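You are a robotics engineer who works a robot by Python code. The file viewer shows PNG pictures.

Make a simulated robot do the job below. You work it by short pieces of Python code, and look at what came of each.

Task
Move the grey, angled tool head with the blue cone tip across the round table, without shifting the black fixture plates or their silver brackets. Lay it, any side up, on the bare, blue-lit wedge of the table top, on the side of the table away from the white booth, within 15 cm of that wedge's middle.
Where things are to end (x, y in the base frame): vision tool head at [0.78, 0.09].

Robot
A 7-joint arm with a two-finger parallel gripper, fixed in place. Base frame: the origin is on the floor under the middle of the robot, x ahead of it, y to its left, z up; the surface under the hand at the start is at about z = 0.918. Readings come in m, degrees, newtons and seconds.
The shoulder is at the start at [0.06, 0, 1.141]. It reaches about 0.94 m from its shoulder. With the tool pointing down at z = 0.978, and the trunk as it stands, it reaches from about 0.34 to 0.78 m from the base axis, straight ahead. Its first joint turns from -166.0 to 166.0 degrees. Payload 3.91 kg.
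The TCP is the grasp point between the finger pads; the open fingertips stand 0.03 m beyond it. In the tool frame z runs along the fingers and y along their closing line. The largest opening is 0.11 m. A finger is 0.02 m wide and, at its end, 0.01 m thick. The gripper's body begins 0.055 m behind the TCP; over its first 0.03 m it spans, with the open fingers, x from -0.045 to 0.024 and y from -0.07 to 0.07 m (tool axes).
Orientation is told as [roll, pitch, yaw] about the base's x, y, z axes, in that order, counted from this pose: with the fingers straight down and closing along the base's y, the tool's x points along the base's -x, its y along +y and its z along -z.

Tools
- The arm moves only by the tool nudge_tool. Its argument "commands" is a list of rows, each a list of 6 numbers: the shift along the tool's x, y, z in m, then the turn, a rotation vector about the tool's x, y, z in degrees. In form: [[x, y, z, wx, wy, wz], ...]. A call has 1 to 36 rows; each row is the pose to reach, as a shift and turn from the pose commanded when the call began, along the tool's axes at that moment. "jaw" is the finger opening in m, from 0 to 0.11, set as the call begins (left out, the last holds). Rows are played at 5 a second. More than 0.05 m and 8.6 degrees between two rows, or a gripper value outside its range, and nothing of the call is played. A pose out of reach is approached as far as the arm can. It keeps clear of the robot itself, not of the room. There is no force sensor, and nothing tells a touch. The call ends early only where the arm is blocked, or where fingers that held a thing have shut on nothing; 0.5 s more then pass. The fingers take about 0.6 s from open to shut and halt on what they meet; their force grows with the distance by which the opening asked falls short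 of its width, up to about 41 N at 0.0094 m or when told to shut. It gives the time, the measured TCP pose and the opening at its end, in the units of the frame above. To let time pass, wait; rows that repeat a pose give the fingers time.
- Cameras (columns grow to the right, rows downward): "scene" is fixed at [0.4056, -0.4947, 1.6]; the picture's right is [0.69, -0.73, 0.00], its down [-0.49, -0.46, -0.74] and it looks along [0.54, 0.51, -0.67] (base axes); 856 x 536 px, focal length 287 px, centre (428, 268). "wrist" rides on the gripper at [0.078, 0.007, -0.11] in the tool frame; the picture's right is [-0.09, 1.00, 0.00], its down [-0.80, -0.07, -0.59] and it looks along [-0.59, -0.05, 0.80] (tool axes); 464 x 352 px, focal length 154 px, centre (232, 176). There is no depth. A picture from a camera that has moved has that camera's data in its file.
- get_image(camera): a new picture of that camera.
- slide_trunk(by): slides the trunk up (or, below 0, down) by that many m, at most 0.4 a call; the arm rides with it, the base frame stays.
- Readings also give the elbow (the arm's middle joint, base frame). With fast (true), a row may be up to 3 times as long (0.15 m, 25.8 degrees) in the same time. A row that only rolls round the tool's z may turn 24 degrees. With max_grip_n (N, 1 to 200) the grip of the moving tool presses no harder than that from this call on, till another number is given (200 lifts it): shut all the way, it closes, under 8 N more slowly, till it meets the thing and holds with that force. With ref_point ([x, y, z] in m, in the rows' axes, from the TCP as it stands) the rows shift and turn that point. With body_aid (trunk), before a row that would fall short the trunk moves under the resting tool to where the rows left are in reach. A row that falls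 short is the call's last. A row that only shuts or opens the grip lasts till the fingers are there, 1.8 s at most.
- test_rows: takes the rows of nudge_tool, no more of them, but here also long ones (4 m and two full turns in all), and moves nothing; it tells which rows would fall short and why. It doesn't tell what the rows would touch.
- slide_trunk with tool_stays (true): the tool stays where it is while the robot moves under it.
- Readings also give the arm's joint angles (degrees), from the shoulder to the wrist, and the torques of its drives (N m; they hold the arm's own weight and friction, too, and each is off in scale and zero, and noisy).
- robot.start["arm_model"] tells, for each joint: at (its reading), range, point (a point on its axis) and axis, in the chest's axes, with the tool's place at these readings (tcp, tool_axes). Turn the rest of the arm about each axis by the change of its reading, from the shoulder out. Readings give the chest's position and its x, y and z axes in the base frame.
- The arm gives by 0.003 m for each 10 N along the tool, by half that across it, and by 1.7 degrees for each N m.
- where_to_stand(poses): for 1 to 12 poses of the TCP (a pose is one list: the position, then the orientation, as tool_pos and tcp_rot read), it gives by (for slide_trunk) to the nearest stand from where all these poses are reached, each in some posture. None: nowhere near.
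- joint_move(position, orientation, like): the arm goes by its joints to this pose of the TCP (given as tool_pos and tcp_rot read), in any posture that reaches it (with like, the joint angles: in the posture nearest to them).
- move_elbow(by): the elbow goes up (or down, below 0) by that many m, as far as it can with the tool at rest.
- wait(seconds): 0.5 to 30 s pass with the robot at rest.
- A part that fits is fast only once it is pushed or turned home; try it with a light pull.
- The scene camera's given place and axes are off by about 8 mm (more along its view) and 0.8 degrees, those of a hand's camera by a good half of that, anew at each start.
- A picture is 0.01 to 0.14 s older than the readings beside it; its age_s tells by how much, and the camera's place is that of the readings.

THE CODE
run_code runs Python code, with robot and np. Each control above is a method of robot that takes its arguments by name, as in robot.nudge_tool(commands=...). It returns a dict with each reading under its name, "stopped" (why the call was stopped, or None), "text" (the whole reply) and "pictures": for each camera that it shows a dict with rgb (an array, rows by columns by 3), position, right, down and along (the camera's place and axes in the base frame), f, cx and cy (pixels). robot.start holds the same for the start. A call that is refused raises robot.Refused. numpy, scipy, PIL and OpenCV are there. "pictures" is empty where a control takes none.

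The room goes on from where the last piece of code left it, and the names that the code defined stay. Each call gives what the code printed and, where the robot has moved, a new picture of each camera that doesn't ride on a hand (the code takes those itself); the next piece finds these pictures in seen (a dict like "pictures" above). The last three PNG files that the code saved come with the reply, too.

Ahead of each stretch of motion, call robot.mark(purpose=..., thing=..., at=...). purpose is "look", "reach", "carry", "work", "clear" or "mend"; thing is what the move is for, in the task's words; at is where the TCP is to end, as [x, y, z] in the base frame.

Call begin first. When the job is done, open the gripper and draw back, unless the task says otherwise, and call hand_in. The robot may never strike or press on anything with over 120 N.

Request:
begin()

```text
The code runs in /workdir/runs/start0.
t: 0.0
tool_pos: [0.3618, 0.3247, 1.0868]
tcp_rot: [0.0, 0.0, 0.1]
finger_gap: 0.1099
joint angles: [-43.5, 18.0, 4.3, 112.6, -1.7, 49.5, 48.7]
joint torques: [1.04, -13.5, -1.37, -7.38, 0.07, 0.05, 0.0]
elbow: [0.1688, 0.1076, 1.4894]
trunk travel left (down, up): [-0.586, 0.024]
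chest position: [0.0004, -0.0004, 1.1408]
chest axes: [[1.0, 0.0004, 0.0], [-0.0004, 1.0, -0.0002], [0.0, 0.0002, 1.0]]
at 0 s; pictures: scene
```

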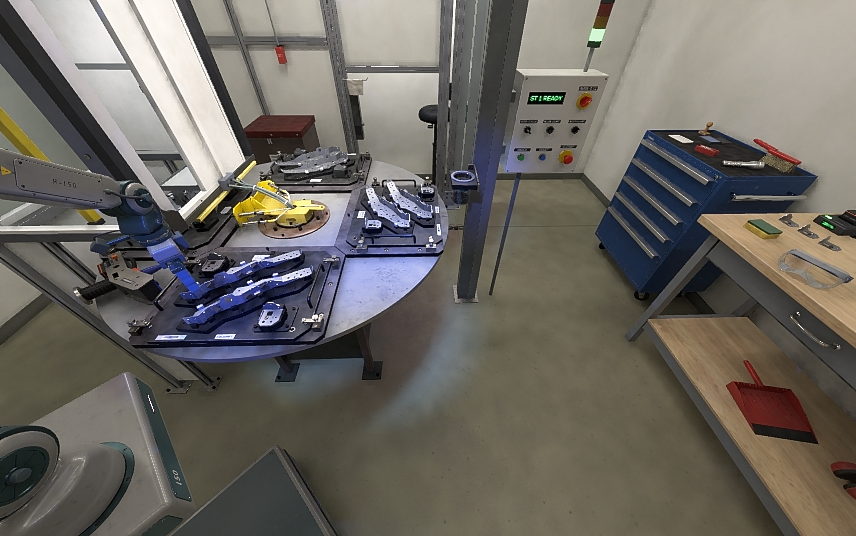

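```python
from PIL import Image
import numpy as np
print(robot.start.keys())
print(robot.start['text'])
print(robot.start['arm_model'])
s=robot.start['pictures']['scene']
print({k:v for k,v in s.items() if k!='rgb'})
w=robot.get_image(camera='wrist')
wp=w['pictures']['wrist']
print({k:v for k,v in wp.items() if k!='rgb'})
im=Image.fromarray(s['rgb'])
im.crop((0,120,300,380)).resize((1500,1300),Image.LANCZOS).save('a.png')
im.crop((200,120,500,380)).resize((1500,1300),Image.LANCZOS).save('b.png')
Image.fromarray(wp['rgb']).resize((1392,1056),Image.LANCZOS).save('c.png')
```

```text
dict_keys(['stopped', 'text', 't', 'tool_pos', 'tcp_rot', 'finger_gap', 'joint angles', 'joint torques', 'elbow', 'trunk travel left (down, up)', 'chest position', 'chest axes', 'pictures', 'arm_model'])
t: 0.0
tool_pos: [0.3618, 0.3247, 1.0868]
tcp_rot: [0.0, 0.0, 0.1]
finger_gap: 0.1099
joint angles: [-43.5, 18.0, 4.3, 112.6, -1.7, 49.5, 48.7]
joint torques: [1.04, -13.5, -1.37, -7.38, 0.07, 0.05, 0.0]
elbow: [0.1688, 0.1076, 1.4894]
trunk travel left (down, up): [-0.586, 0.024]
chest position: [0.0004, -0.0004, 1.1408]
chest axes: [[1.0, 0.0004, 0.0], [-0.0004, 1.0, -0.0002], [0.0, 0.0002, 1.0]]
{'at': [-43.51, 18.0, 4.25, 112.57, -1.73, 49.5, 48.66], 'range': [[-164.0, 164.0], [-84.0, 118.0], [-147.0, 147.0], [2.0, 147.0], [-164.0, 164.0], [-115.0, 115.0], [-172.0, 172.0]], 'point': [[0.06, -0.0002, -0.1599], [0.06, -0.0002, 0.0001], [0.0855, 0.024, 0.1085], [0.1692, 0.1073, 0.3498], [0.2425, 0.1889, 0.3058], [0.362, 0.3249, 0.1512], [0.362, 0.3249, 0.0812]], 'axis': [[0.0, 0.0002, -1.0], [-0.6885, 0.7252, 0.0001], [0.2241, 0.2126, 0.9511], [-0.7378, 0.6747, 0.023], [0.502, 0.5711, -0.6495], [-0.751, 0.6602, 0.0001], [0.0, 0.0001, -1.0]], 'slides': [False, False, False, False, False, False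, False], 'tcp': [0.362, 0.3249, -0.0538], 'tool_axes': [[-1.0, -0.0004, 0.0], [-0.0004, 1.0, 0.0001], [0.0, 0.0001, -1.0]]}
{'position': array([ 0.4056, -0.4947,  1.6   ]), 'right': array([ 0.6863, -0.7273,  0.    ]), 'down': array([-0.4882, -0.4607, -0.7413]), 'along': array([ 0.5391,  0.5087, -0.6712]), 'f': 286.9, 'cx': 428.0, 'cy': 268.0, 'age_s': 0.02}
{'position': array([0.2845, 0.3324, 1.1968]), 'right': array([ 0.0874,  0.9962, -0.0012]), 'down': array([ 0.8007, -0.0695,  0.595 ]), 'along': array([ 0.5927, -0.0529, -0.8037]), 'f': 153.9, 'cx': 232.0, 'cy': 176.0, 'age_s': 0.042}
at 0 s; pictures: a.png, b.png, c.png
```

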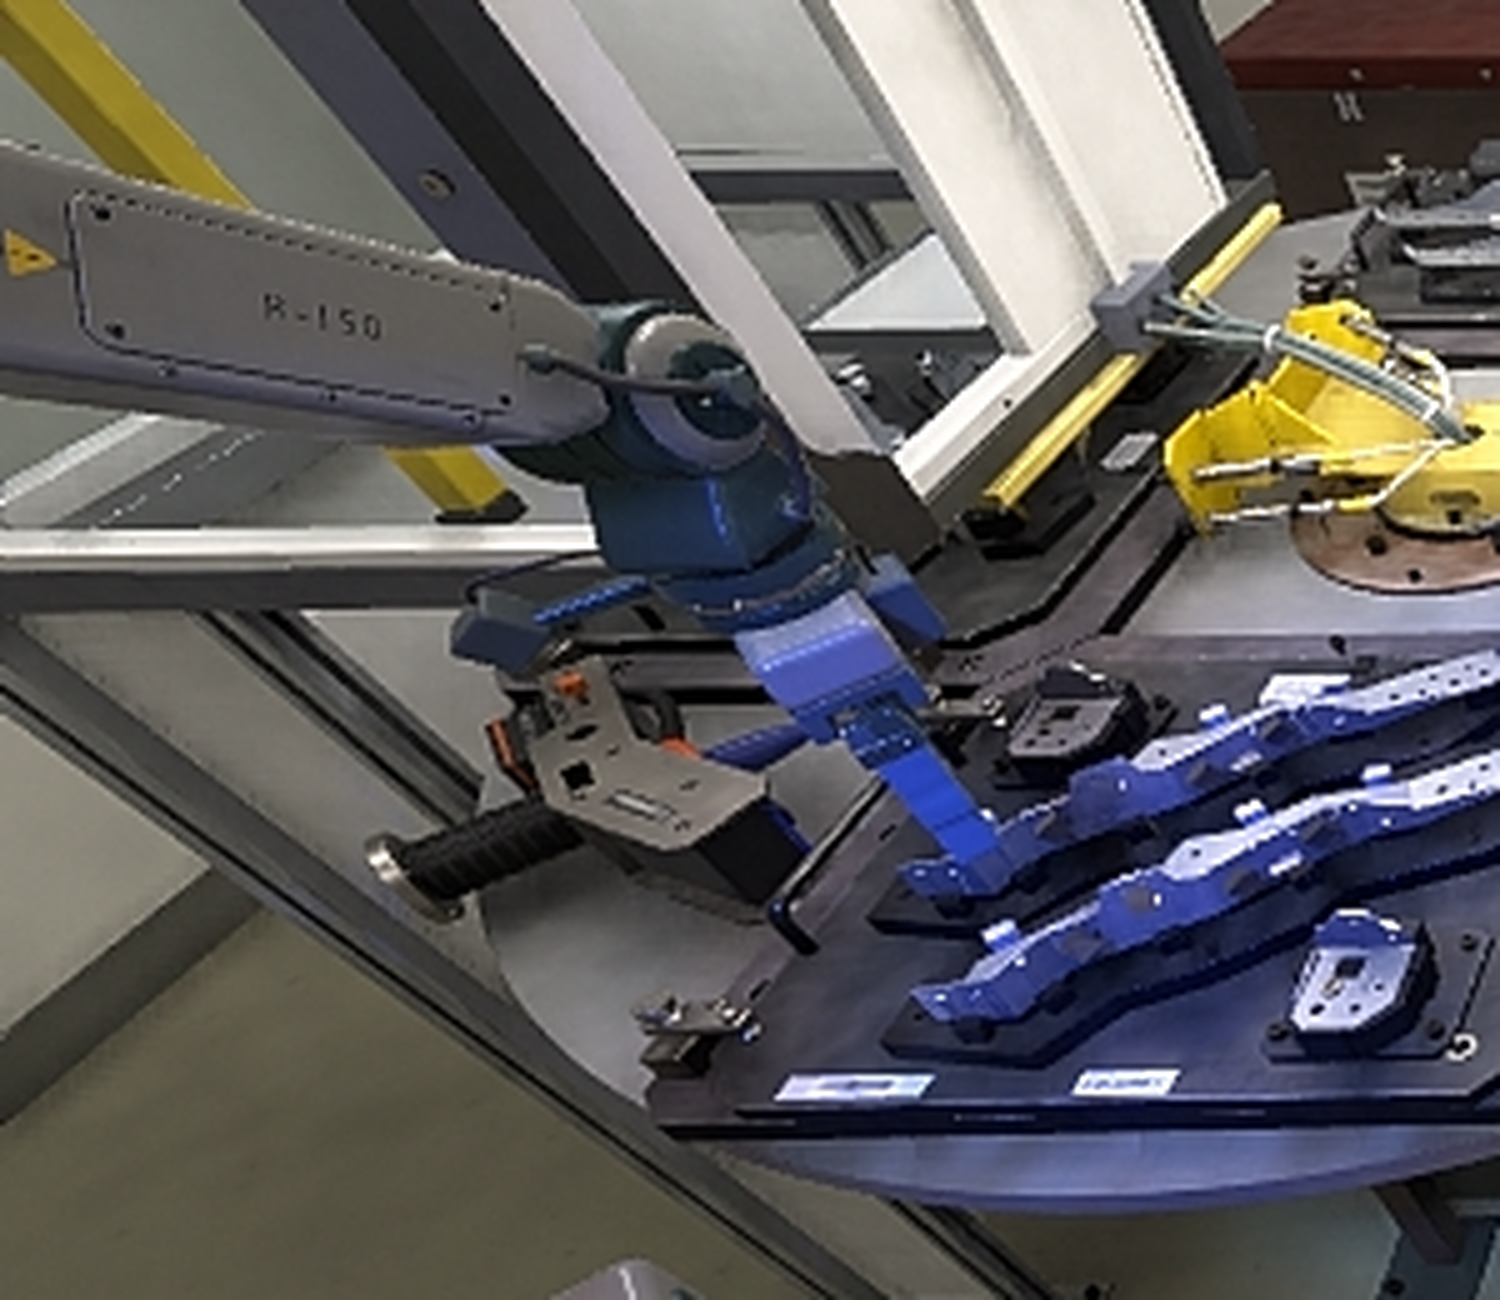

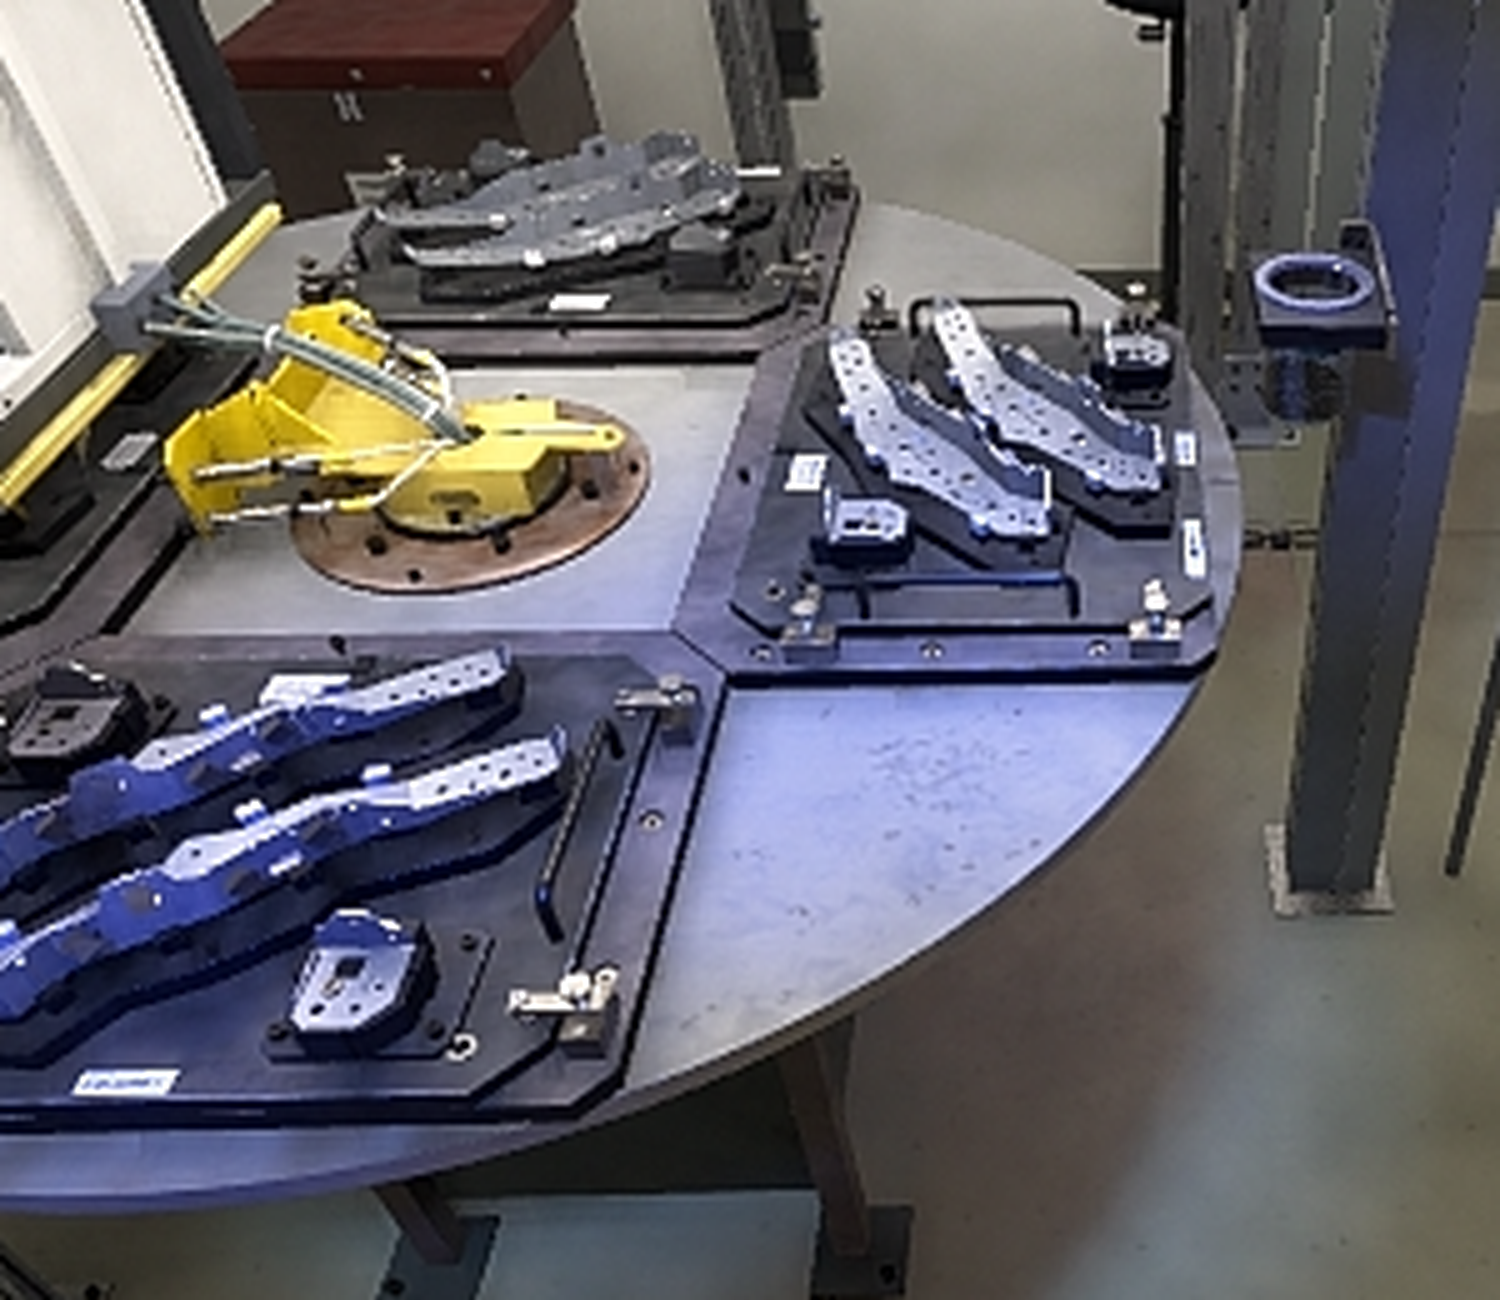

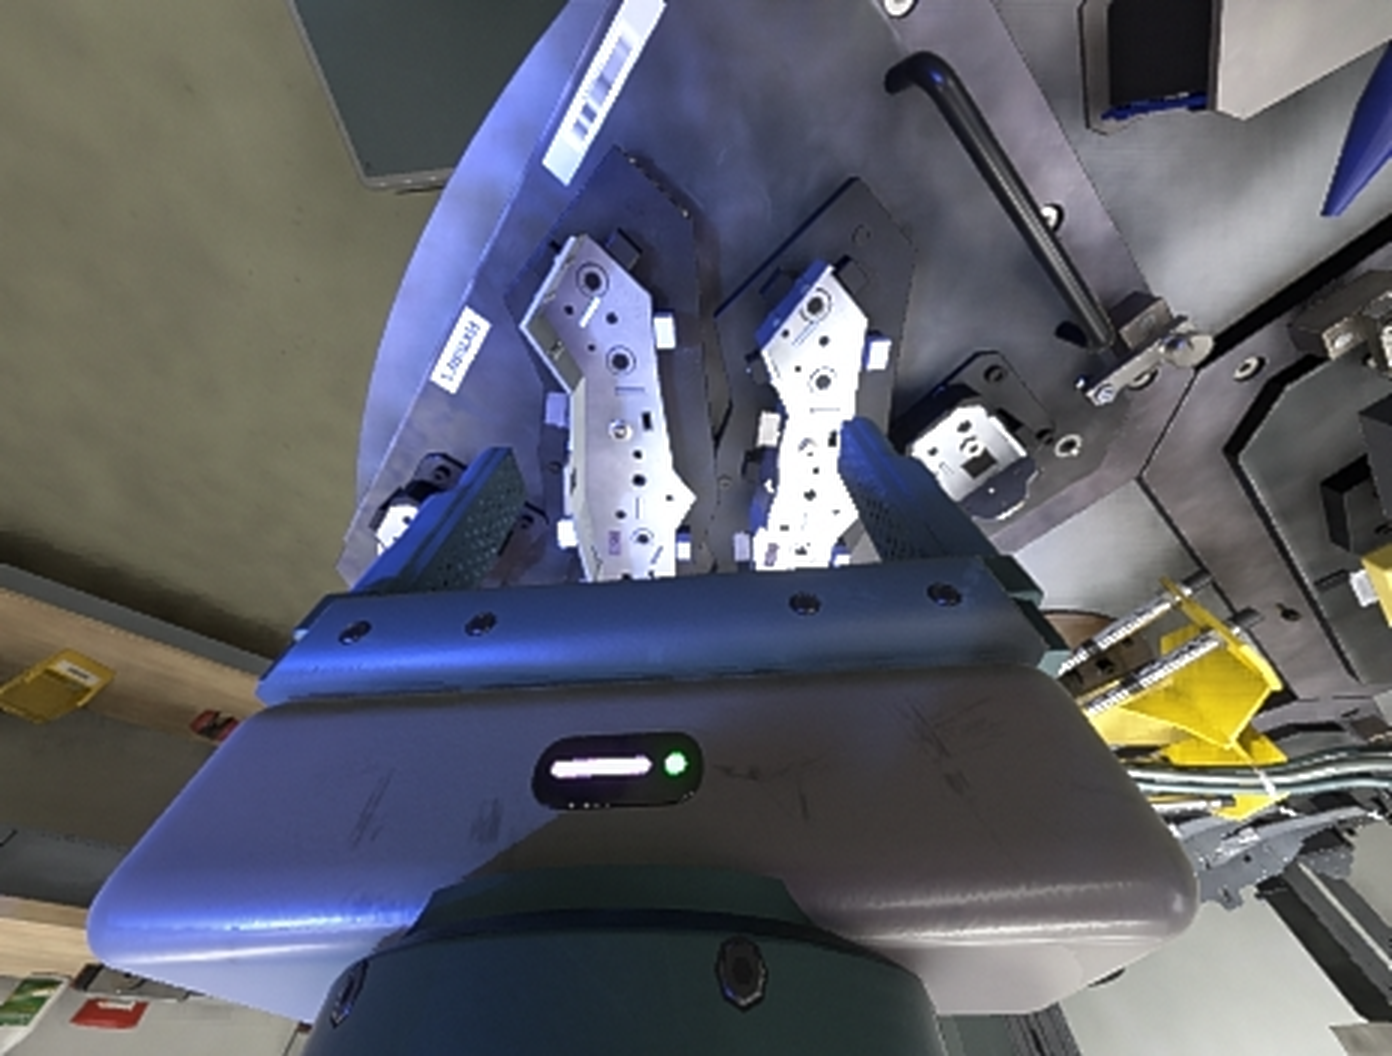

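```python
def ray(c,u,v):
    d=np.array(c['along'])+np.array(c['right'])*(u-c['cx'])/c['f']+np.array(c['down'])*(v-c['cy'])/c['f']
    return np.array(c['position']),d/np.linalg.norm(d)
def onz(c,u,v,z):
    p,d=ray(c,u,v); return p+d*(z-p[2])/d[2]
def proj(c,P):
    q=np.array(P)-np.array(c['position']); z=q@np.array(c['along'])
    return np.array([c['cx']+c['f']*(q@np.array(c['right']))/z, c['cy']+c['f']*(q@np.array(c['down']))/z])
def tri(obs):
    A=np.zeros((3,3));b=np.zeros(3)
    for c,u,v in obs:
        p,d=ray(c,u,v);M=np.eye(3)-np.outer(d,d);A+=M;b+=M@p
    P=np.linalg.solve(A,b)
    return P.round(4),[ (proj(c,P)-[u,v]).round(1) for c,u,v in obs]
S0=s;W0=wp
def sa(x,y): return (S0,x/5,y/5+120)
def sb(x,y): return (S0,x/5+200,y/5+120)
def w0(x,y): return (W0,x/3,y/3)
for n,a,b in [('sqhole',(1066,718),(978,465)),('handle foot',(808,948),(893,88)),('bar1',(934,1076),(566,186)),('bar2',(922,1098),(543,163)),
 ('fx1',(1086,1070),(491,320)),('fx2',(1075,1094),(470,308)),('fx3',(1166,1094),(430,378)),('fx4',(1178,1070),(451,393)),('tool c1',(768,780),(1247,118)),('tool c2',(765,797),(1215,108)),('tool c3',(765,922),(1088,125)),('inner corner',(1112,634),(1140,478))]:
    print(n,tri([sa(*a),w0(*b)]))
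im.crop((60,230,200,330)).resize((1540,1100),Image.BICUBIC).save('a.png')
Image.fromarray(wp['rgb']).crop((330,0,464,130)).resize((1340,1300),Image.BICUBIC).save('c.png')
```

```text
sqhole (array([0.4274, 0.4788, 0.983 ]), [array([-1.1,  3.8]), array([4.1, 6.8])])
handle foot (array([0.2662, 0.4041, 0.9735]), [array([-1.5,  0.7]), array([-0.2,  4.3])])
bar1 (array([0.2845, 0.2781, 0.9547]), [array([-2.1,  1.2]), array([1.4, 4.6])])
bar2 (array([0.2758, 0.27  , 0.9525]), [array([-2. ,  1.1]), array([1.5, 4.6])])
fx1 (array([0.3375, 0.2266, 0.9499]), [array([-3. ,  2.4]), array([2.6, 5.9])])
fx2 (array([0.3297, 0.2172, 0.9482]), [array([-2.5,  1.9]), array([2.2, 4.7])])
fx3 (array([0.3625, 0.1819, 0.9473]), [array([-2.4,  2.2]), array([2.3, 4.4])])
fx4 (array([0.372 , 0.1908, 0.9489]), [array([-2.6,  2.5]), array([2.5, 4.8])])
tool c1 (array([0.2901, 0.4873, 1.0274]), [array([-2.7,  1.9]), array([-1.9, 11.1])])
tool c2 (array([0.2859, 0.4799, 1.0234]), [array([-2.3,  1.5]), array([-1.8,  9.4])])
tool c3 (array([0.265 , 0.4877, 0.9489]), [array([ 4.8, -3.5]), array([  0.8, -14.8])])
inner corner (array([0.486 , 0.6375, 0.9264]), [array([-0.1,  4.7]), array([6.5, 6.7])])
at 0 s; pictures: a.png, c.png
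```

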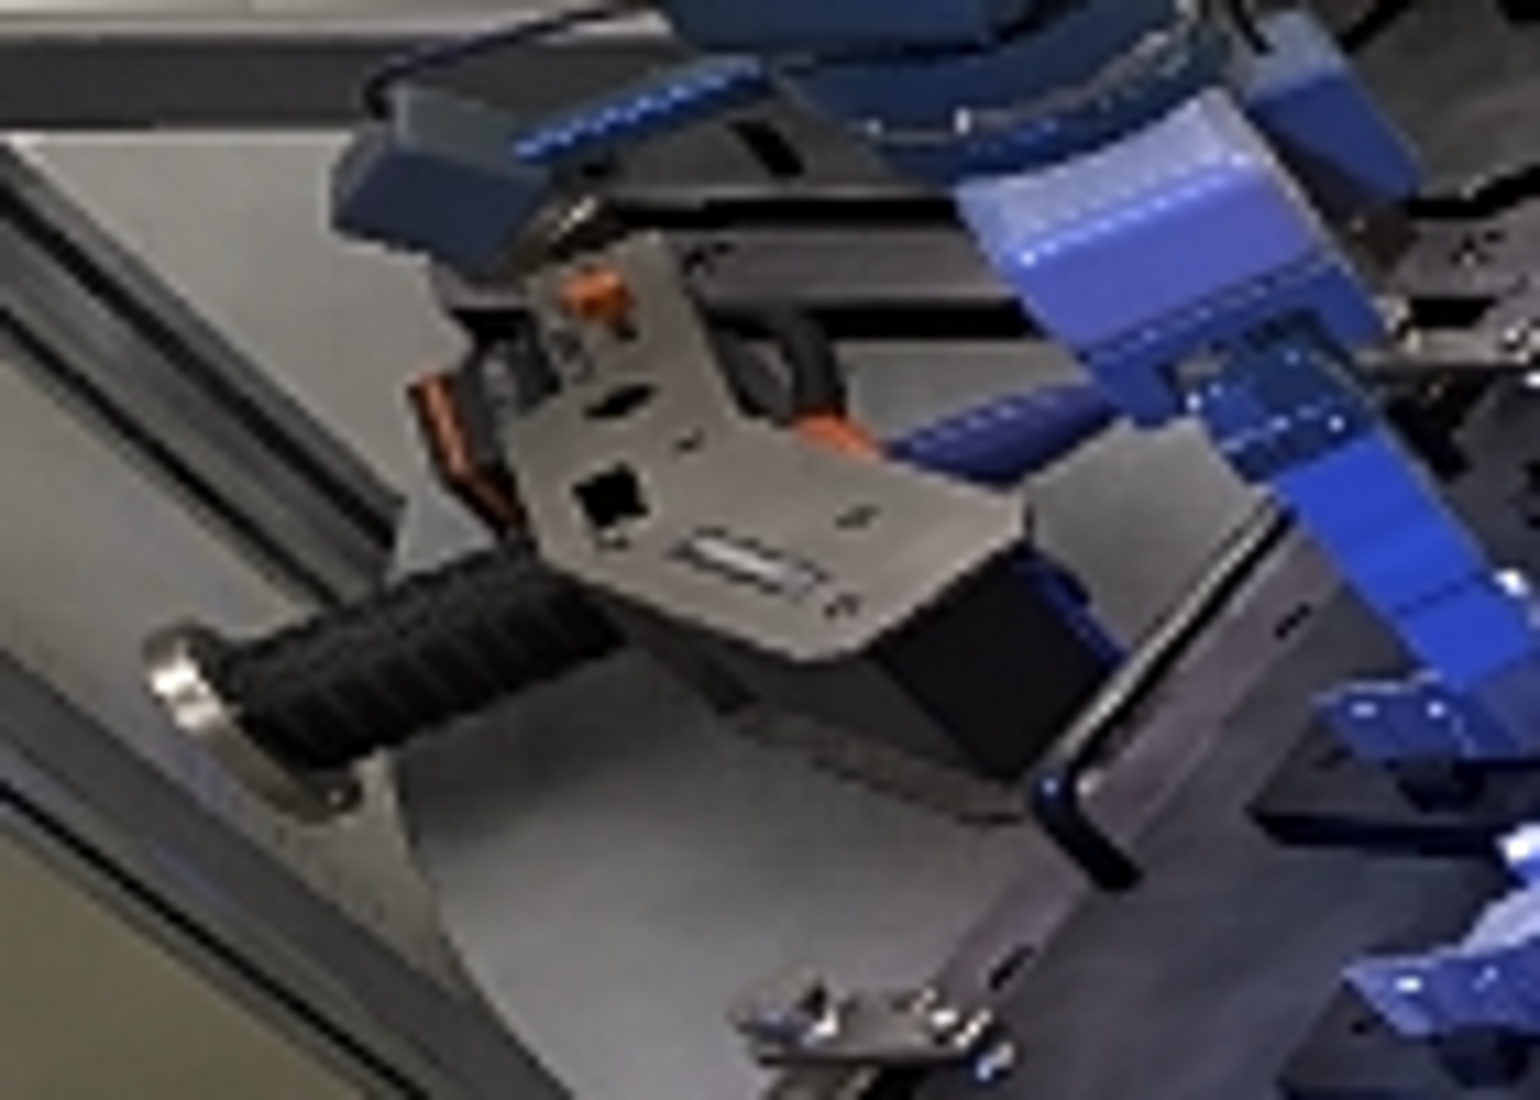

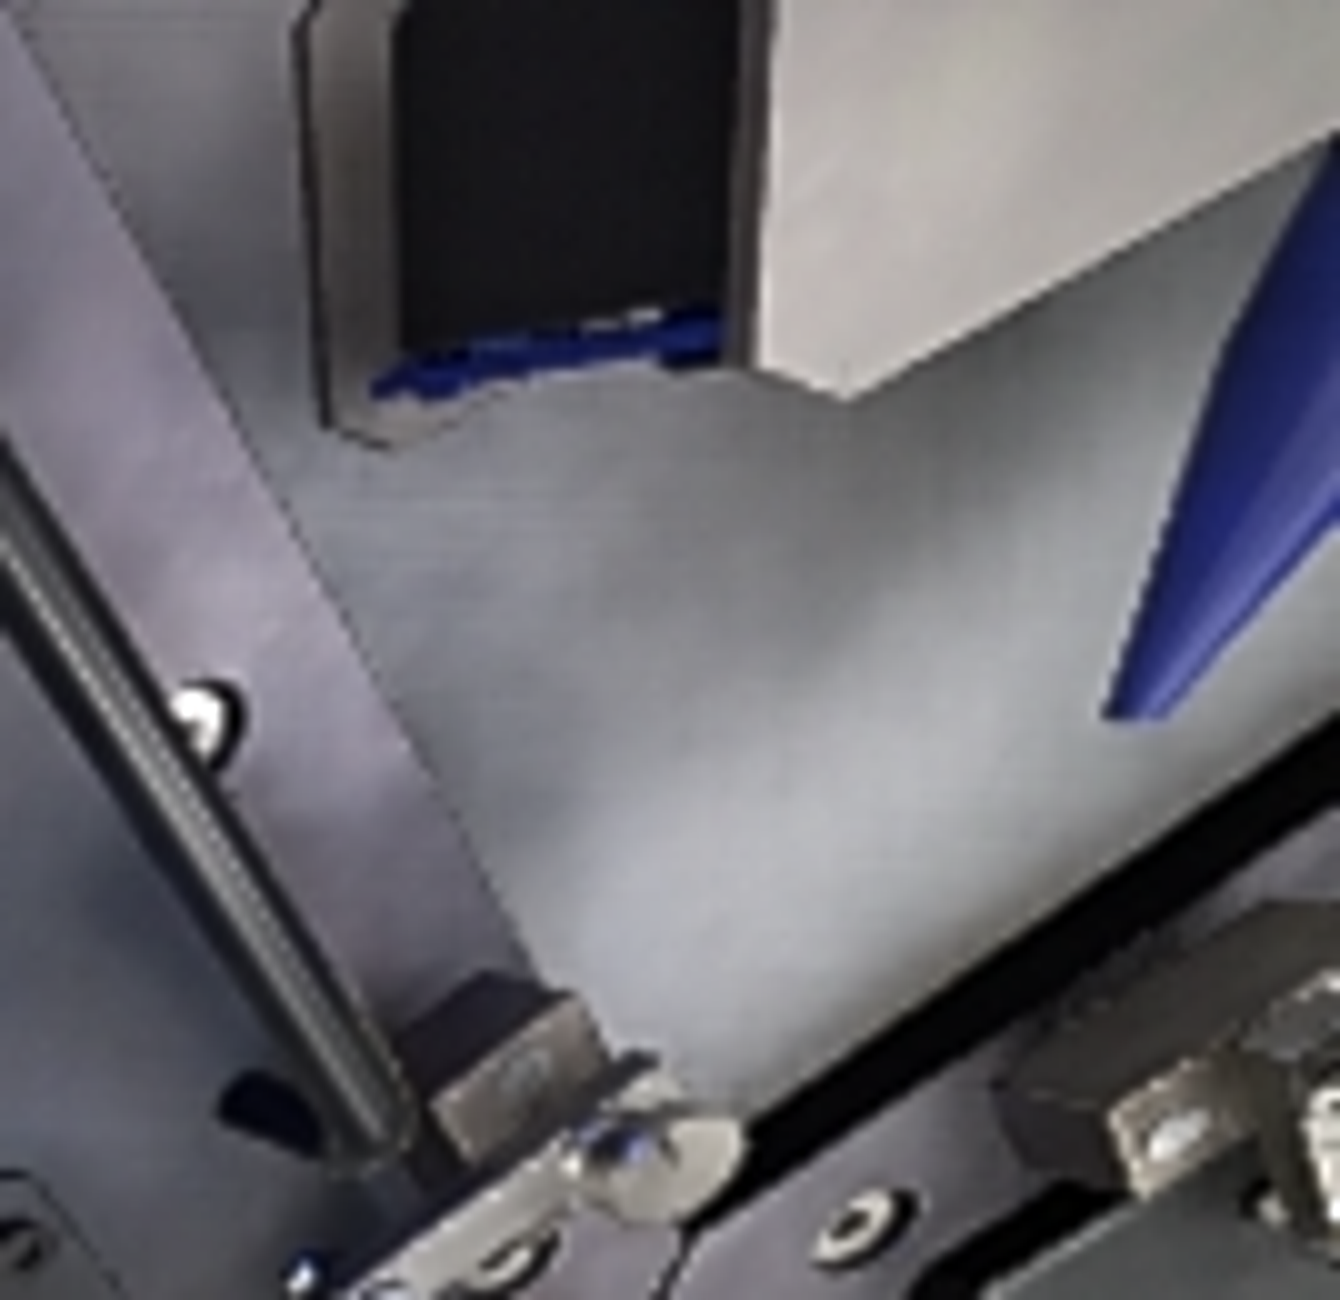

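```python
import cv2
from scipy.spatial.transform import Rotation as Rot
R0=np.diag([-1.,1,-1])
def Rtool(rpy): return Rot.from_euler('xyz',rpy,degrees=True).as_matrix()@R0
def fingers(pos,rpy,gap):
    R=Rtool(rpy);pts=[]
    for sgn in(-1,1):
        pts.append([np.array(pos)+R@np.array([x,sgn*(gap/2+t),0.03]) for x,t in[(-.01,0),(.01,0),(.01,.01),(-.01,.01)]])
    return pts
def view(c,box,k,polys=(),name='a.png',pts=(),gamma=1.0,grid=0):
    x0,y0,x1,y1=box
    a=(255*(c['rgb']/255.)**gamma).astype(np.uint8)
    I=np.array(Image.fromarray(a).crop(box).resize(((x1-x0)*k,(y1-y0)*k),Image.BICUBIC))
    for pl in polys:
        q=np.array([(proj(c,P)-[x0,y0])*k for P in pl]).astype(np.int32)
        cv2.polylines(I,[q],True,(0,255,0),1)
    for P in pts:
        q=((proj(c,P)-[x0,y0])*k).astype(int); cv2.circle(I,tuple(int(t) for t in q),4,(255,0,0),-1)
    Image.fromarray(I).save(name)
st=robot.start
F=fingers(st['tool_pos'],st['tcp_rot'],.11)
view(S0,(100,170,240,320),9,F,'a.png',gamma=.7)
view(W0,(80,100,380,260),5,F,'c.png',gamma=.7)
Image.fromarray((255*(S0['rgb']/255.)**.75).astype(np.uint8)).resize((1712,1072),Image.LANCZOS).save('b.png')
```

```text
at 0 s; pictures: a.png, c.png, b.png
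```

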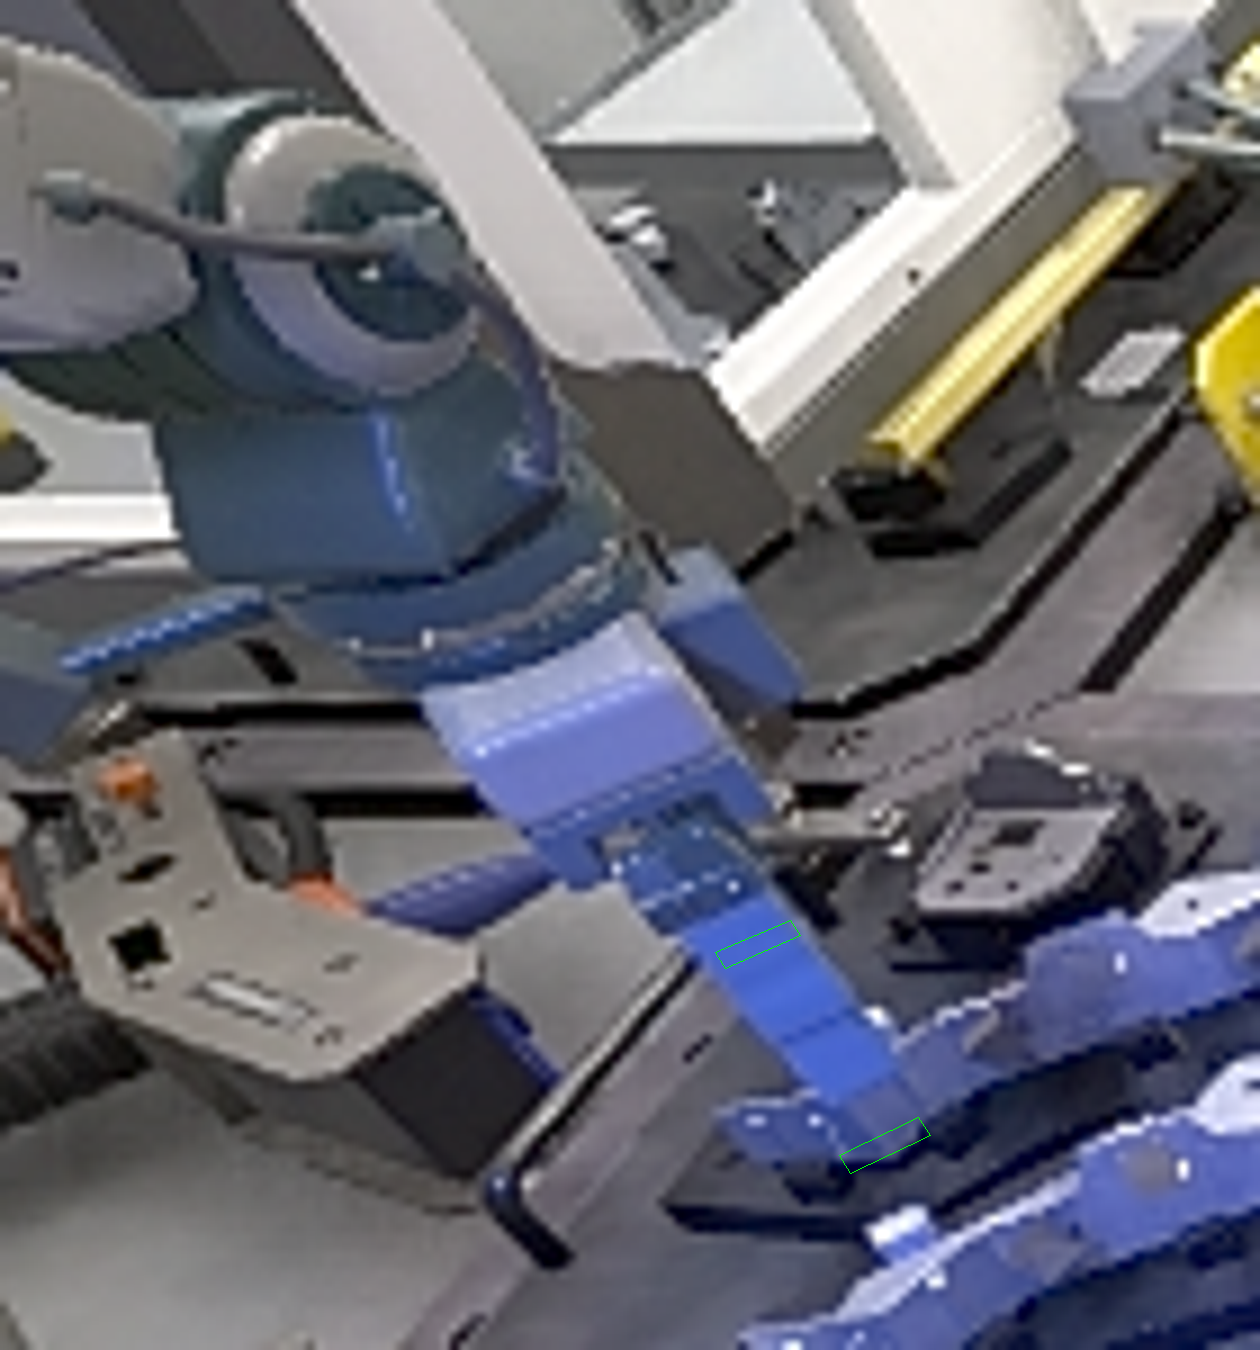

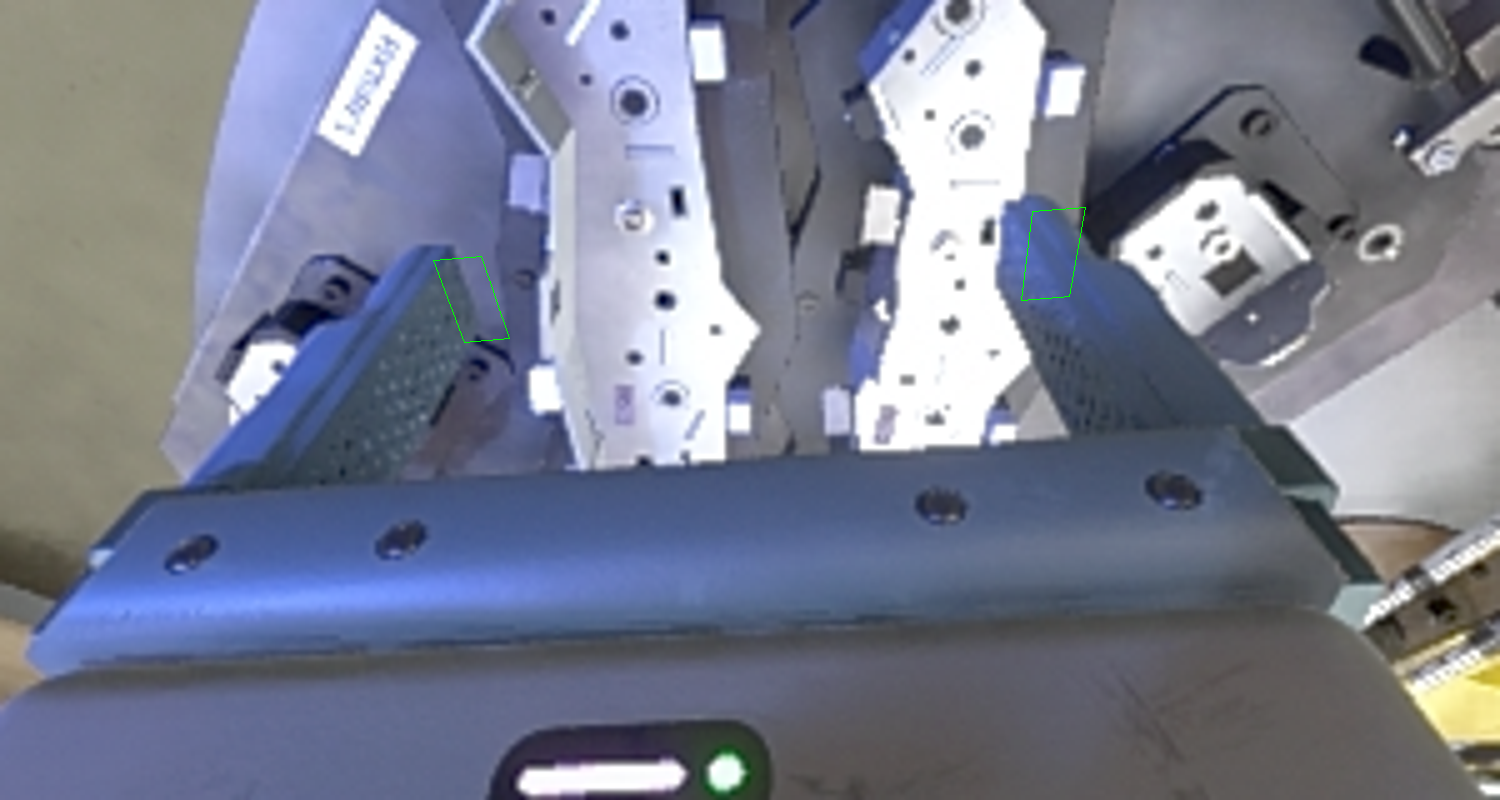

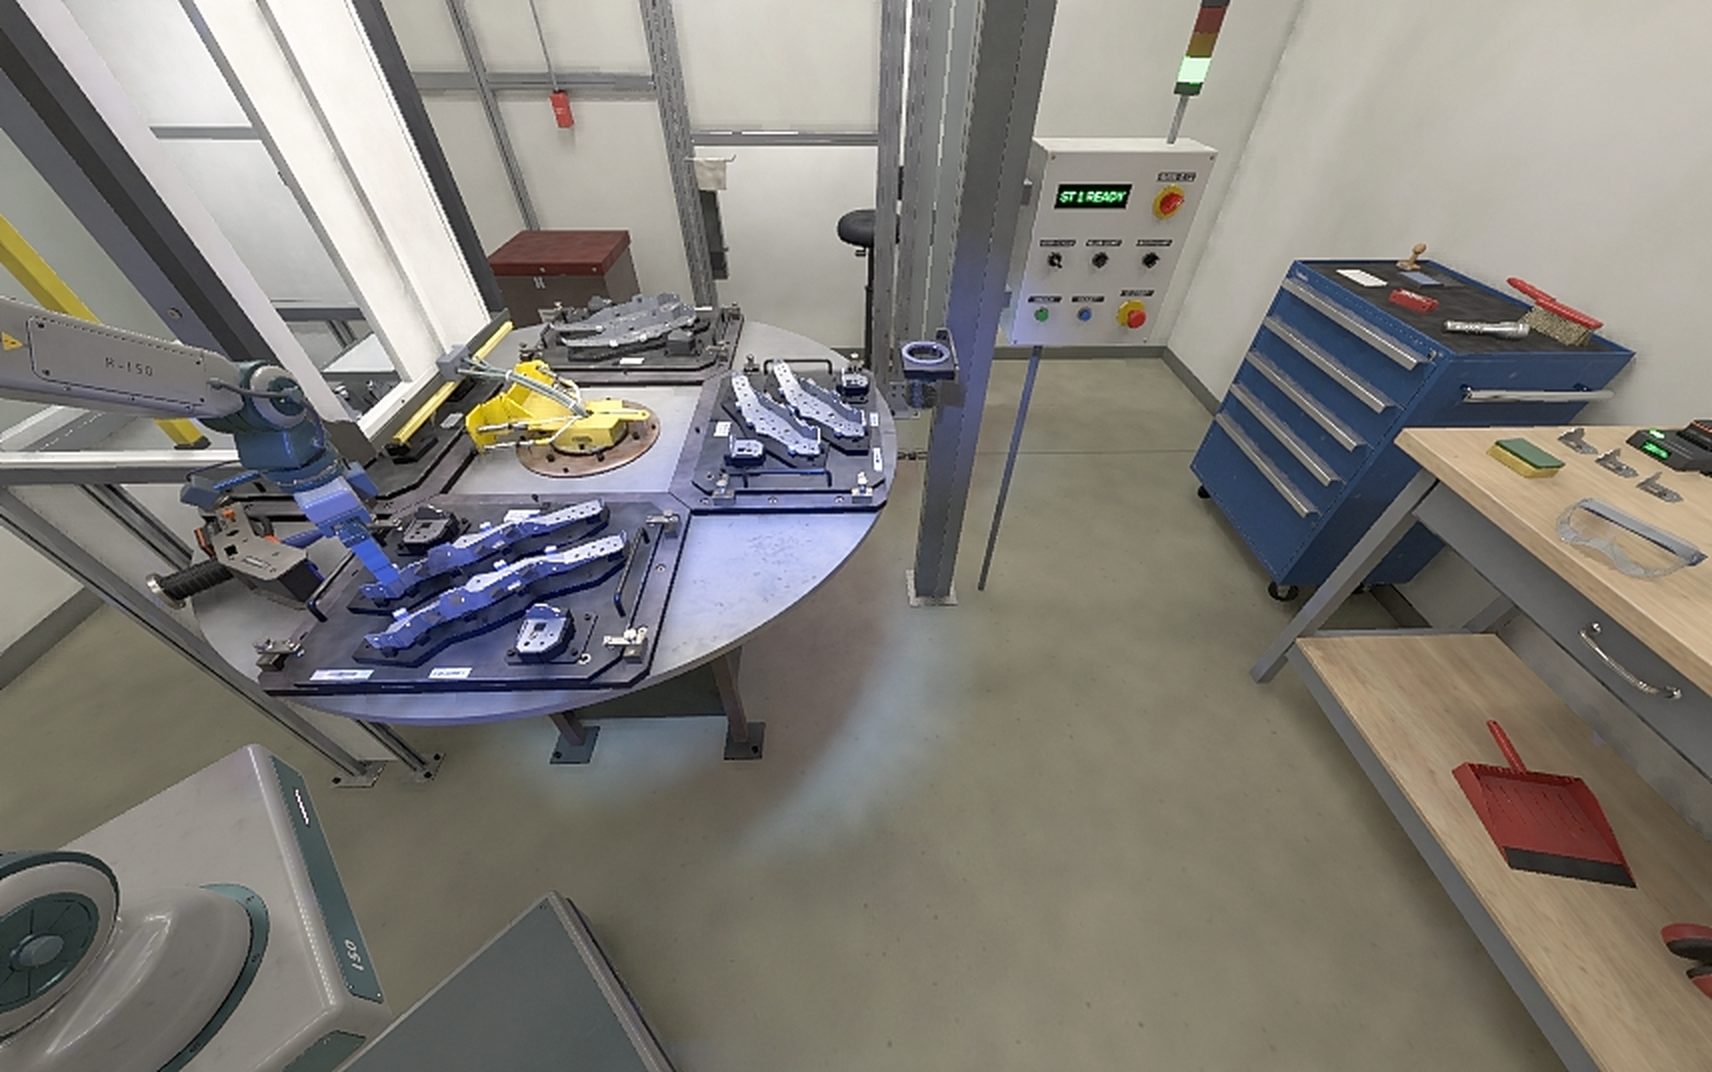

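```python
from scipy.optimize import least_squares
W0['tp']=np.array(st['tool_pos']);W0['tr']=np.array(st['tcp_rot'])
def adj(c,x):
    c2=dict(c)
    if 'tp' in c:
        R=Rtool(c['tr']);dp=R@x[6:9];dr=Rot.from_rotvec(R@x[9:12]).as_matrix()
    else:
        dp=x[0:3];dr=Rot.from_rotvec(x[3:6]).as_matrix()
    c2['position']=np.array(c['position'])+dp
    for k in('right','down','along'):c2[k]=dr@np.array(c[k])
    return c2
def wf(x,y): return (W0,x/5+80,y/5+100)
def s9(x,y): return (S0,x/9+100,y/9+170)
def s11(x,y): return (S0,x/11+60,y/11+230)
def w10(x,y): return (W0,x/10+330,y/10)
known=[(F[0][1],wf(452,247)),(F[0][0],wf(476,326)),(F[1][1],wf(1004,200)),(F[1][0],wf(998,288)),(F[0][3],s9(928,1128)),(F[0][2],s9(850,1162))]
tracks={'sq':[s9(1015,833),wf(1232,276)],'bar1':[sa(934,1076),w0(566,186)],'bar2':[sa(922,1098),w0(543,163)],
'fx1':[sa(1086,1070),w0(491,320)],'fx2':[sa(1075,1094),w0(470,308)],'fx3':[sa(1166,1094),w0(430,378)],'fx4':[sa(1178,1070),w0(451,393)],
'c1':[s11(1022,495),w10(848,400)],'c2':[s11(1020,530),w10(762,367)],'inner':[s9(1110,692),w0(1140,478)],'plateA':[s9(665,1203),w0(855,177)],'foot':[s9(552,1255),w0(893,88)]}
def ba(tracks,known,verbose=True):
    names=list(tracks)
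    x0=np.concatenate([np.zeros(12)]+[tri(tracks[n])[0] for n in names])
    sig=np.array([.006]*3+[np.radians(.6)]*3+[.004]*3+[np.radians(.4)]*3)
    def res(x):
        r=list(x[:12]/sig);cache={}
        def C(c):
            if id(c) not in cache: cache[id(c)]=adj(c,x)
            return cache[id(c)]
        for P,(c,u,v) in known: r+=list((proj(C(c),P)-[u,v])/.7)
        for i,n in enumerate(names):
            for c,u,v in tracks[n]: r+=list((proj(C(c),x[12+3*i:15+3*i])-[u,v])/.6)
        return np.array(r)
    o=least_squares(res,x0,loss='soft_l1',f_scale=2,x_scale=0.01)
    X=o.x;out={n:X[12+3*i:15+3*i] for i,n in enumerate(names)}
    if verbose:
        print('scene',X[:3].round(4),np.degrees(X[3:6]).round(2),'wrist',X[6:9].round(4),np.degrees(X[9:12]).round(2))
        for n in names: print(n,out[n].round(4),[(proj(adj(c,X),out[n])-[u,v]).round(1).tolist() for c,u,v in tracks[n]])
        print([(proj(adj(c,X),P)-[u,v]).round(1).tolist() for P,(c,u,v) in known])
    return X[:12],out
X,Pts=ba(tracks,known)
def plan(c,z,xr,yr,name,k=3000,gamma=.7,polys=(),step=.05):
    xs=np.arange(xr[0],xr[1],1/k);ys=np.arange(yr[1],yr[0],-1/k)
    gx,gy=np.meshgrid(xs,ys);q=np.stack([gx,gy,np.full_like(gx,z)],-1)-np.array(c['position'])
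    d=q@c['along'];d=np.where(d>0.01,d,np.nan)
    u=c['cx']+c['f']*(q@c['right'])/d-.5;v=c['cy']+c['f']*(q@c['down'])/d-.5
    a=(255*(c['rgb']/255.)**gamma).astype(np.uint8)
    I=cv2.remap(a,np.nan_to_num(u,nan=-9).astype(np.float32),np.nan_to_num(v,nan=-9).astype(np.float32),cv2.INTER_CUBIC)
    for x in np.arange(np.ceil(xr[0]/step)*step,xr[1],step):
        X_=int((x-xr[0])*k);cv2.line(I,(X_,0),(X_,I.shape[0]),(255,255,0),1);cv2.putText(I,'%.2f'%x,(X_+2,16),0,.55,(255,0,0),2)
    for y in np.arange(np.ceil(yr[0]/step)*step,yr[1],step):
        Y_=int((yr[1]-y)*k);cv2.line(I,(0,Y_),(I.shape[1],Y_),(255,255,0),1);cv2.putText(I,'%.2f'%y,(2,Y_-3),0,.55,(255,0,0),2)
    for pl in polys:
        q=np.array([[(P[0]-xr[0])*k,(yr[1]-P[1])*k] for P in pl]).astype(np.int32);cv2.polylines(I,[q],True,(0,255,0),2)
    Image.fromarray(I).save(name)
SC=adj(S0,X)
plan(SC,Pts['c1'][2],(0.0,.45),(.35,.85),'a.png',2600)
plan(SC,0.91,(0.0,1.2),(-.15,1.1),'b.png',1100,step=.1)
```

```text
scene [0.0022 0.0144 0.0023] [-1.27  0.65  0.14] wrist [-0.0017  0.0029 -0.0007] [-0.92 -0.44 -0.26]
sq [0.4279 0.4876 0.9709] [[-0.1, 0.9], [0.2, 0.3]]
bar1 [0.283  0.2811 0.9393] [[0.4, -0.4], [-0.1, -0.3]]
bar2 [0.2741 0.2726 0.9372] [[0.4, -0.4], [-0.1, -0.3]]
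fx1 [0.3364 0.2273 0.9367] [[-0.7, 1.0], [0.2, 0.6]]
fx2 [0.3291 0.2182 0.9358] [[-0.1, 0.1], [0.0, 0.1]]
fx3 [0.3624 0.1827 0.9366] [[-0.1, 0.1], [0.0, 0.1]]
fx4 [0.3718 0.1916 0.9378] [[-0.3, 0.4], [0.1, 0.3]]
c1 [0.2854 0.5258 0.9916] [[-0.3, 0.6], [0.1, 0.2]]
c2 [0.2818 0.5189 0.9874] [[-0.1, 0.1], [0.0, 0.1]]
inner [0.489  0.653  0.9072] [[0.0, 0.4], [0.1, 0.2]]
plateA [0.2907 0.4056 0.9557] [[-0.4, 0.4], [0.1, 0.2]]
foot [0.2631 0.4188 0.9489] [[1.1, -0.8], [-0.1, -0.4]]
[[-0.3, -0.5], [0.9, 0.4], [-0.1, -0.5], [-0.9, -0.3], [0.2, -3.7], [-0.1, -3.1]]
at 0 s; pictures: a.png, b.png
```

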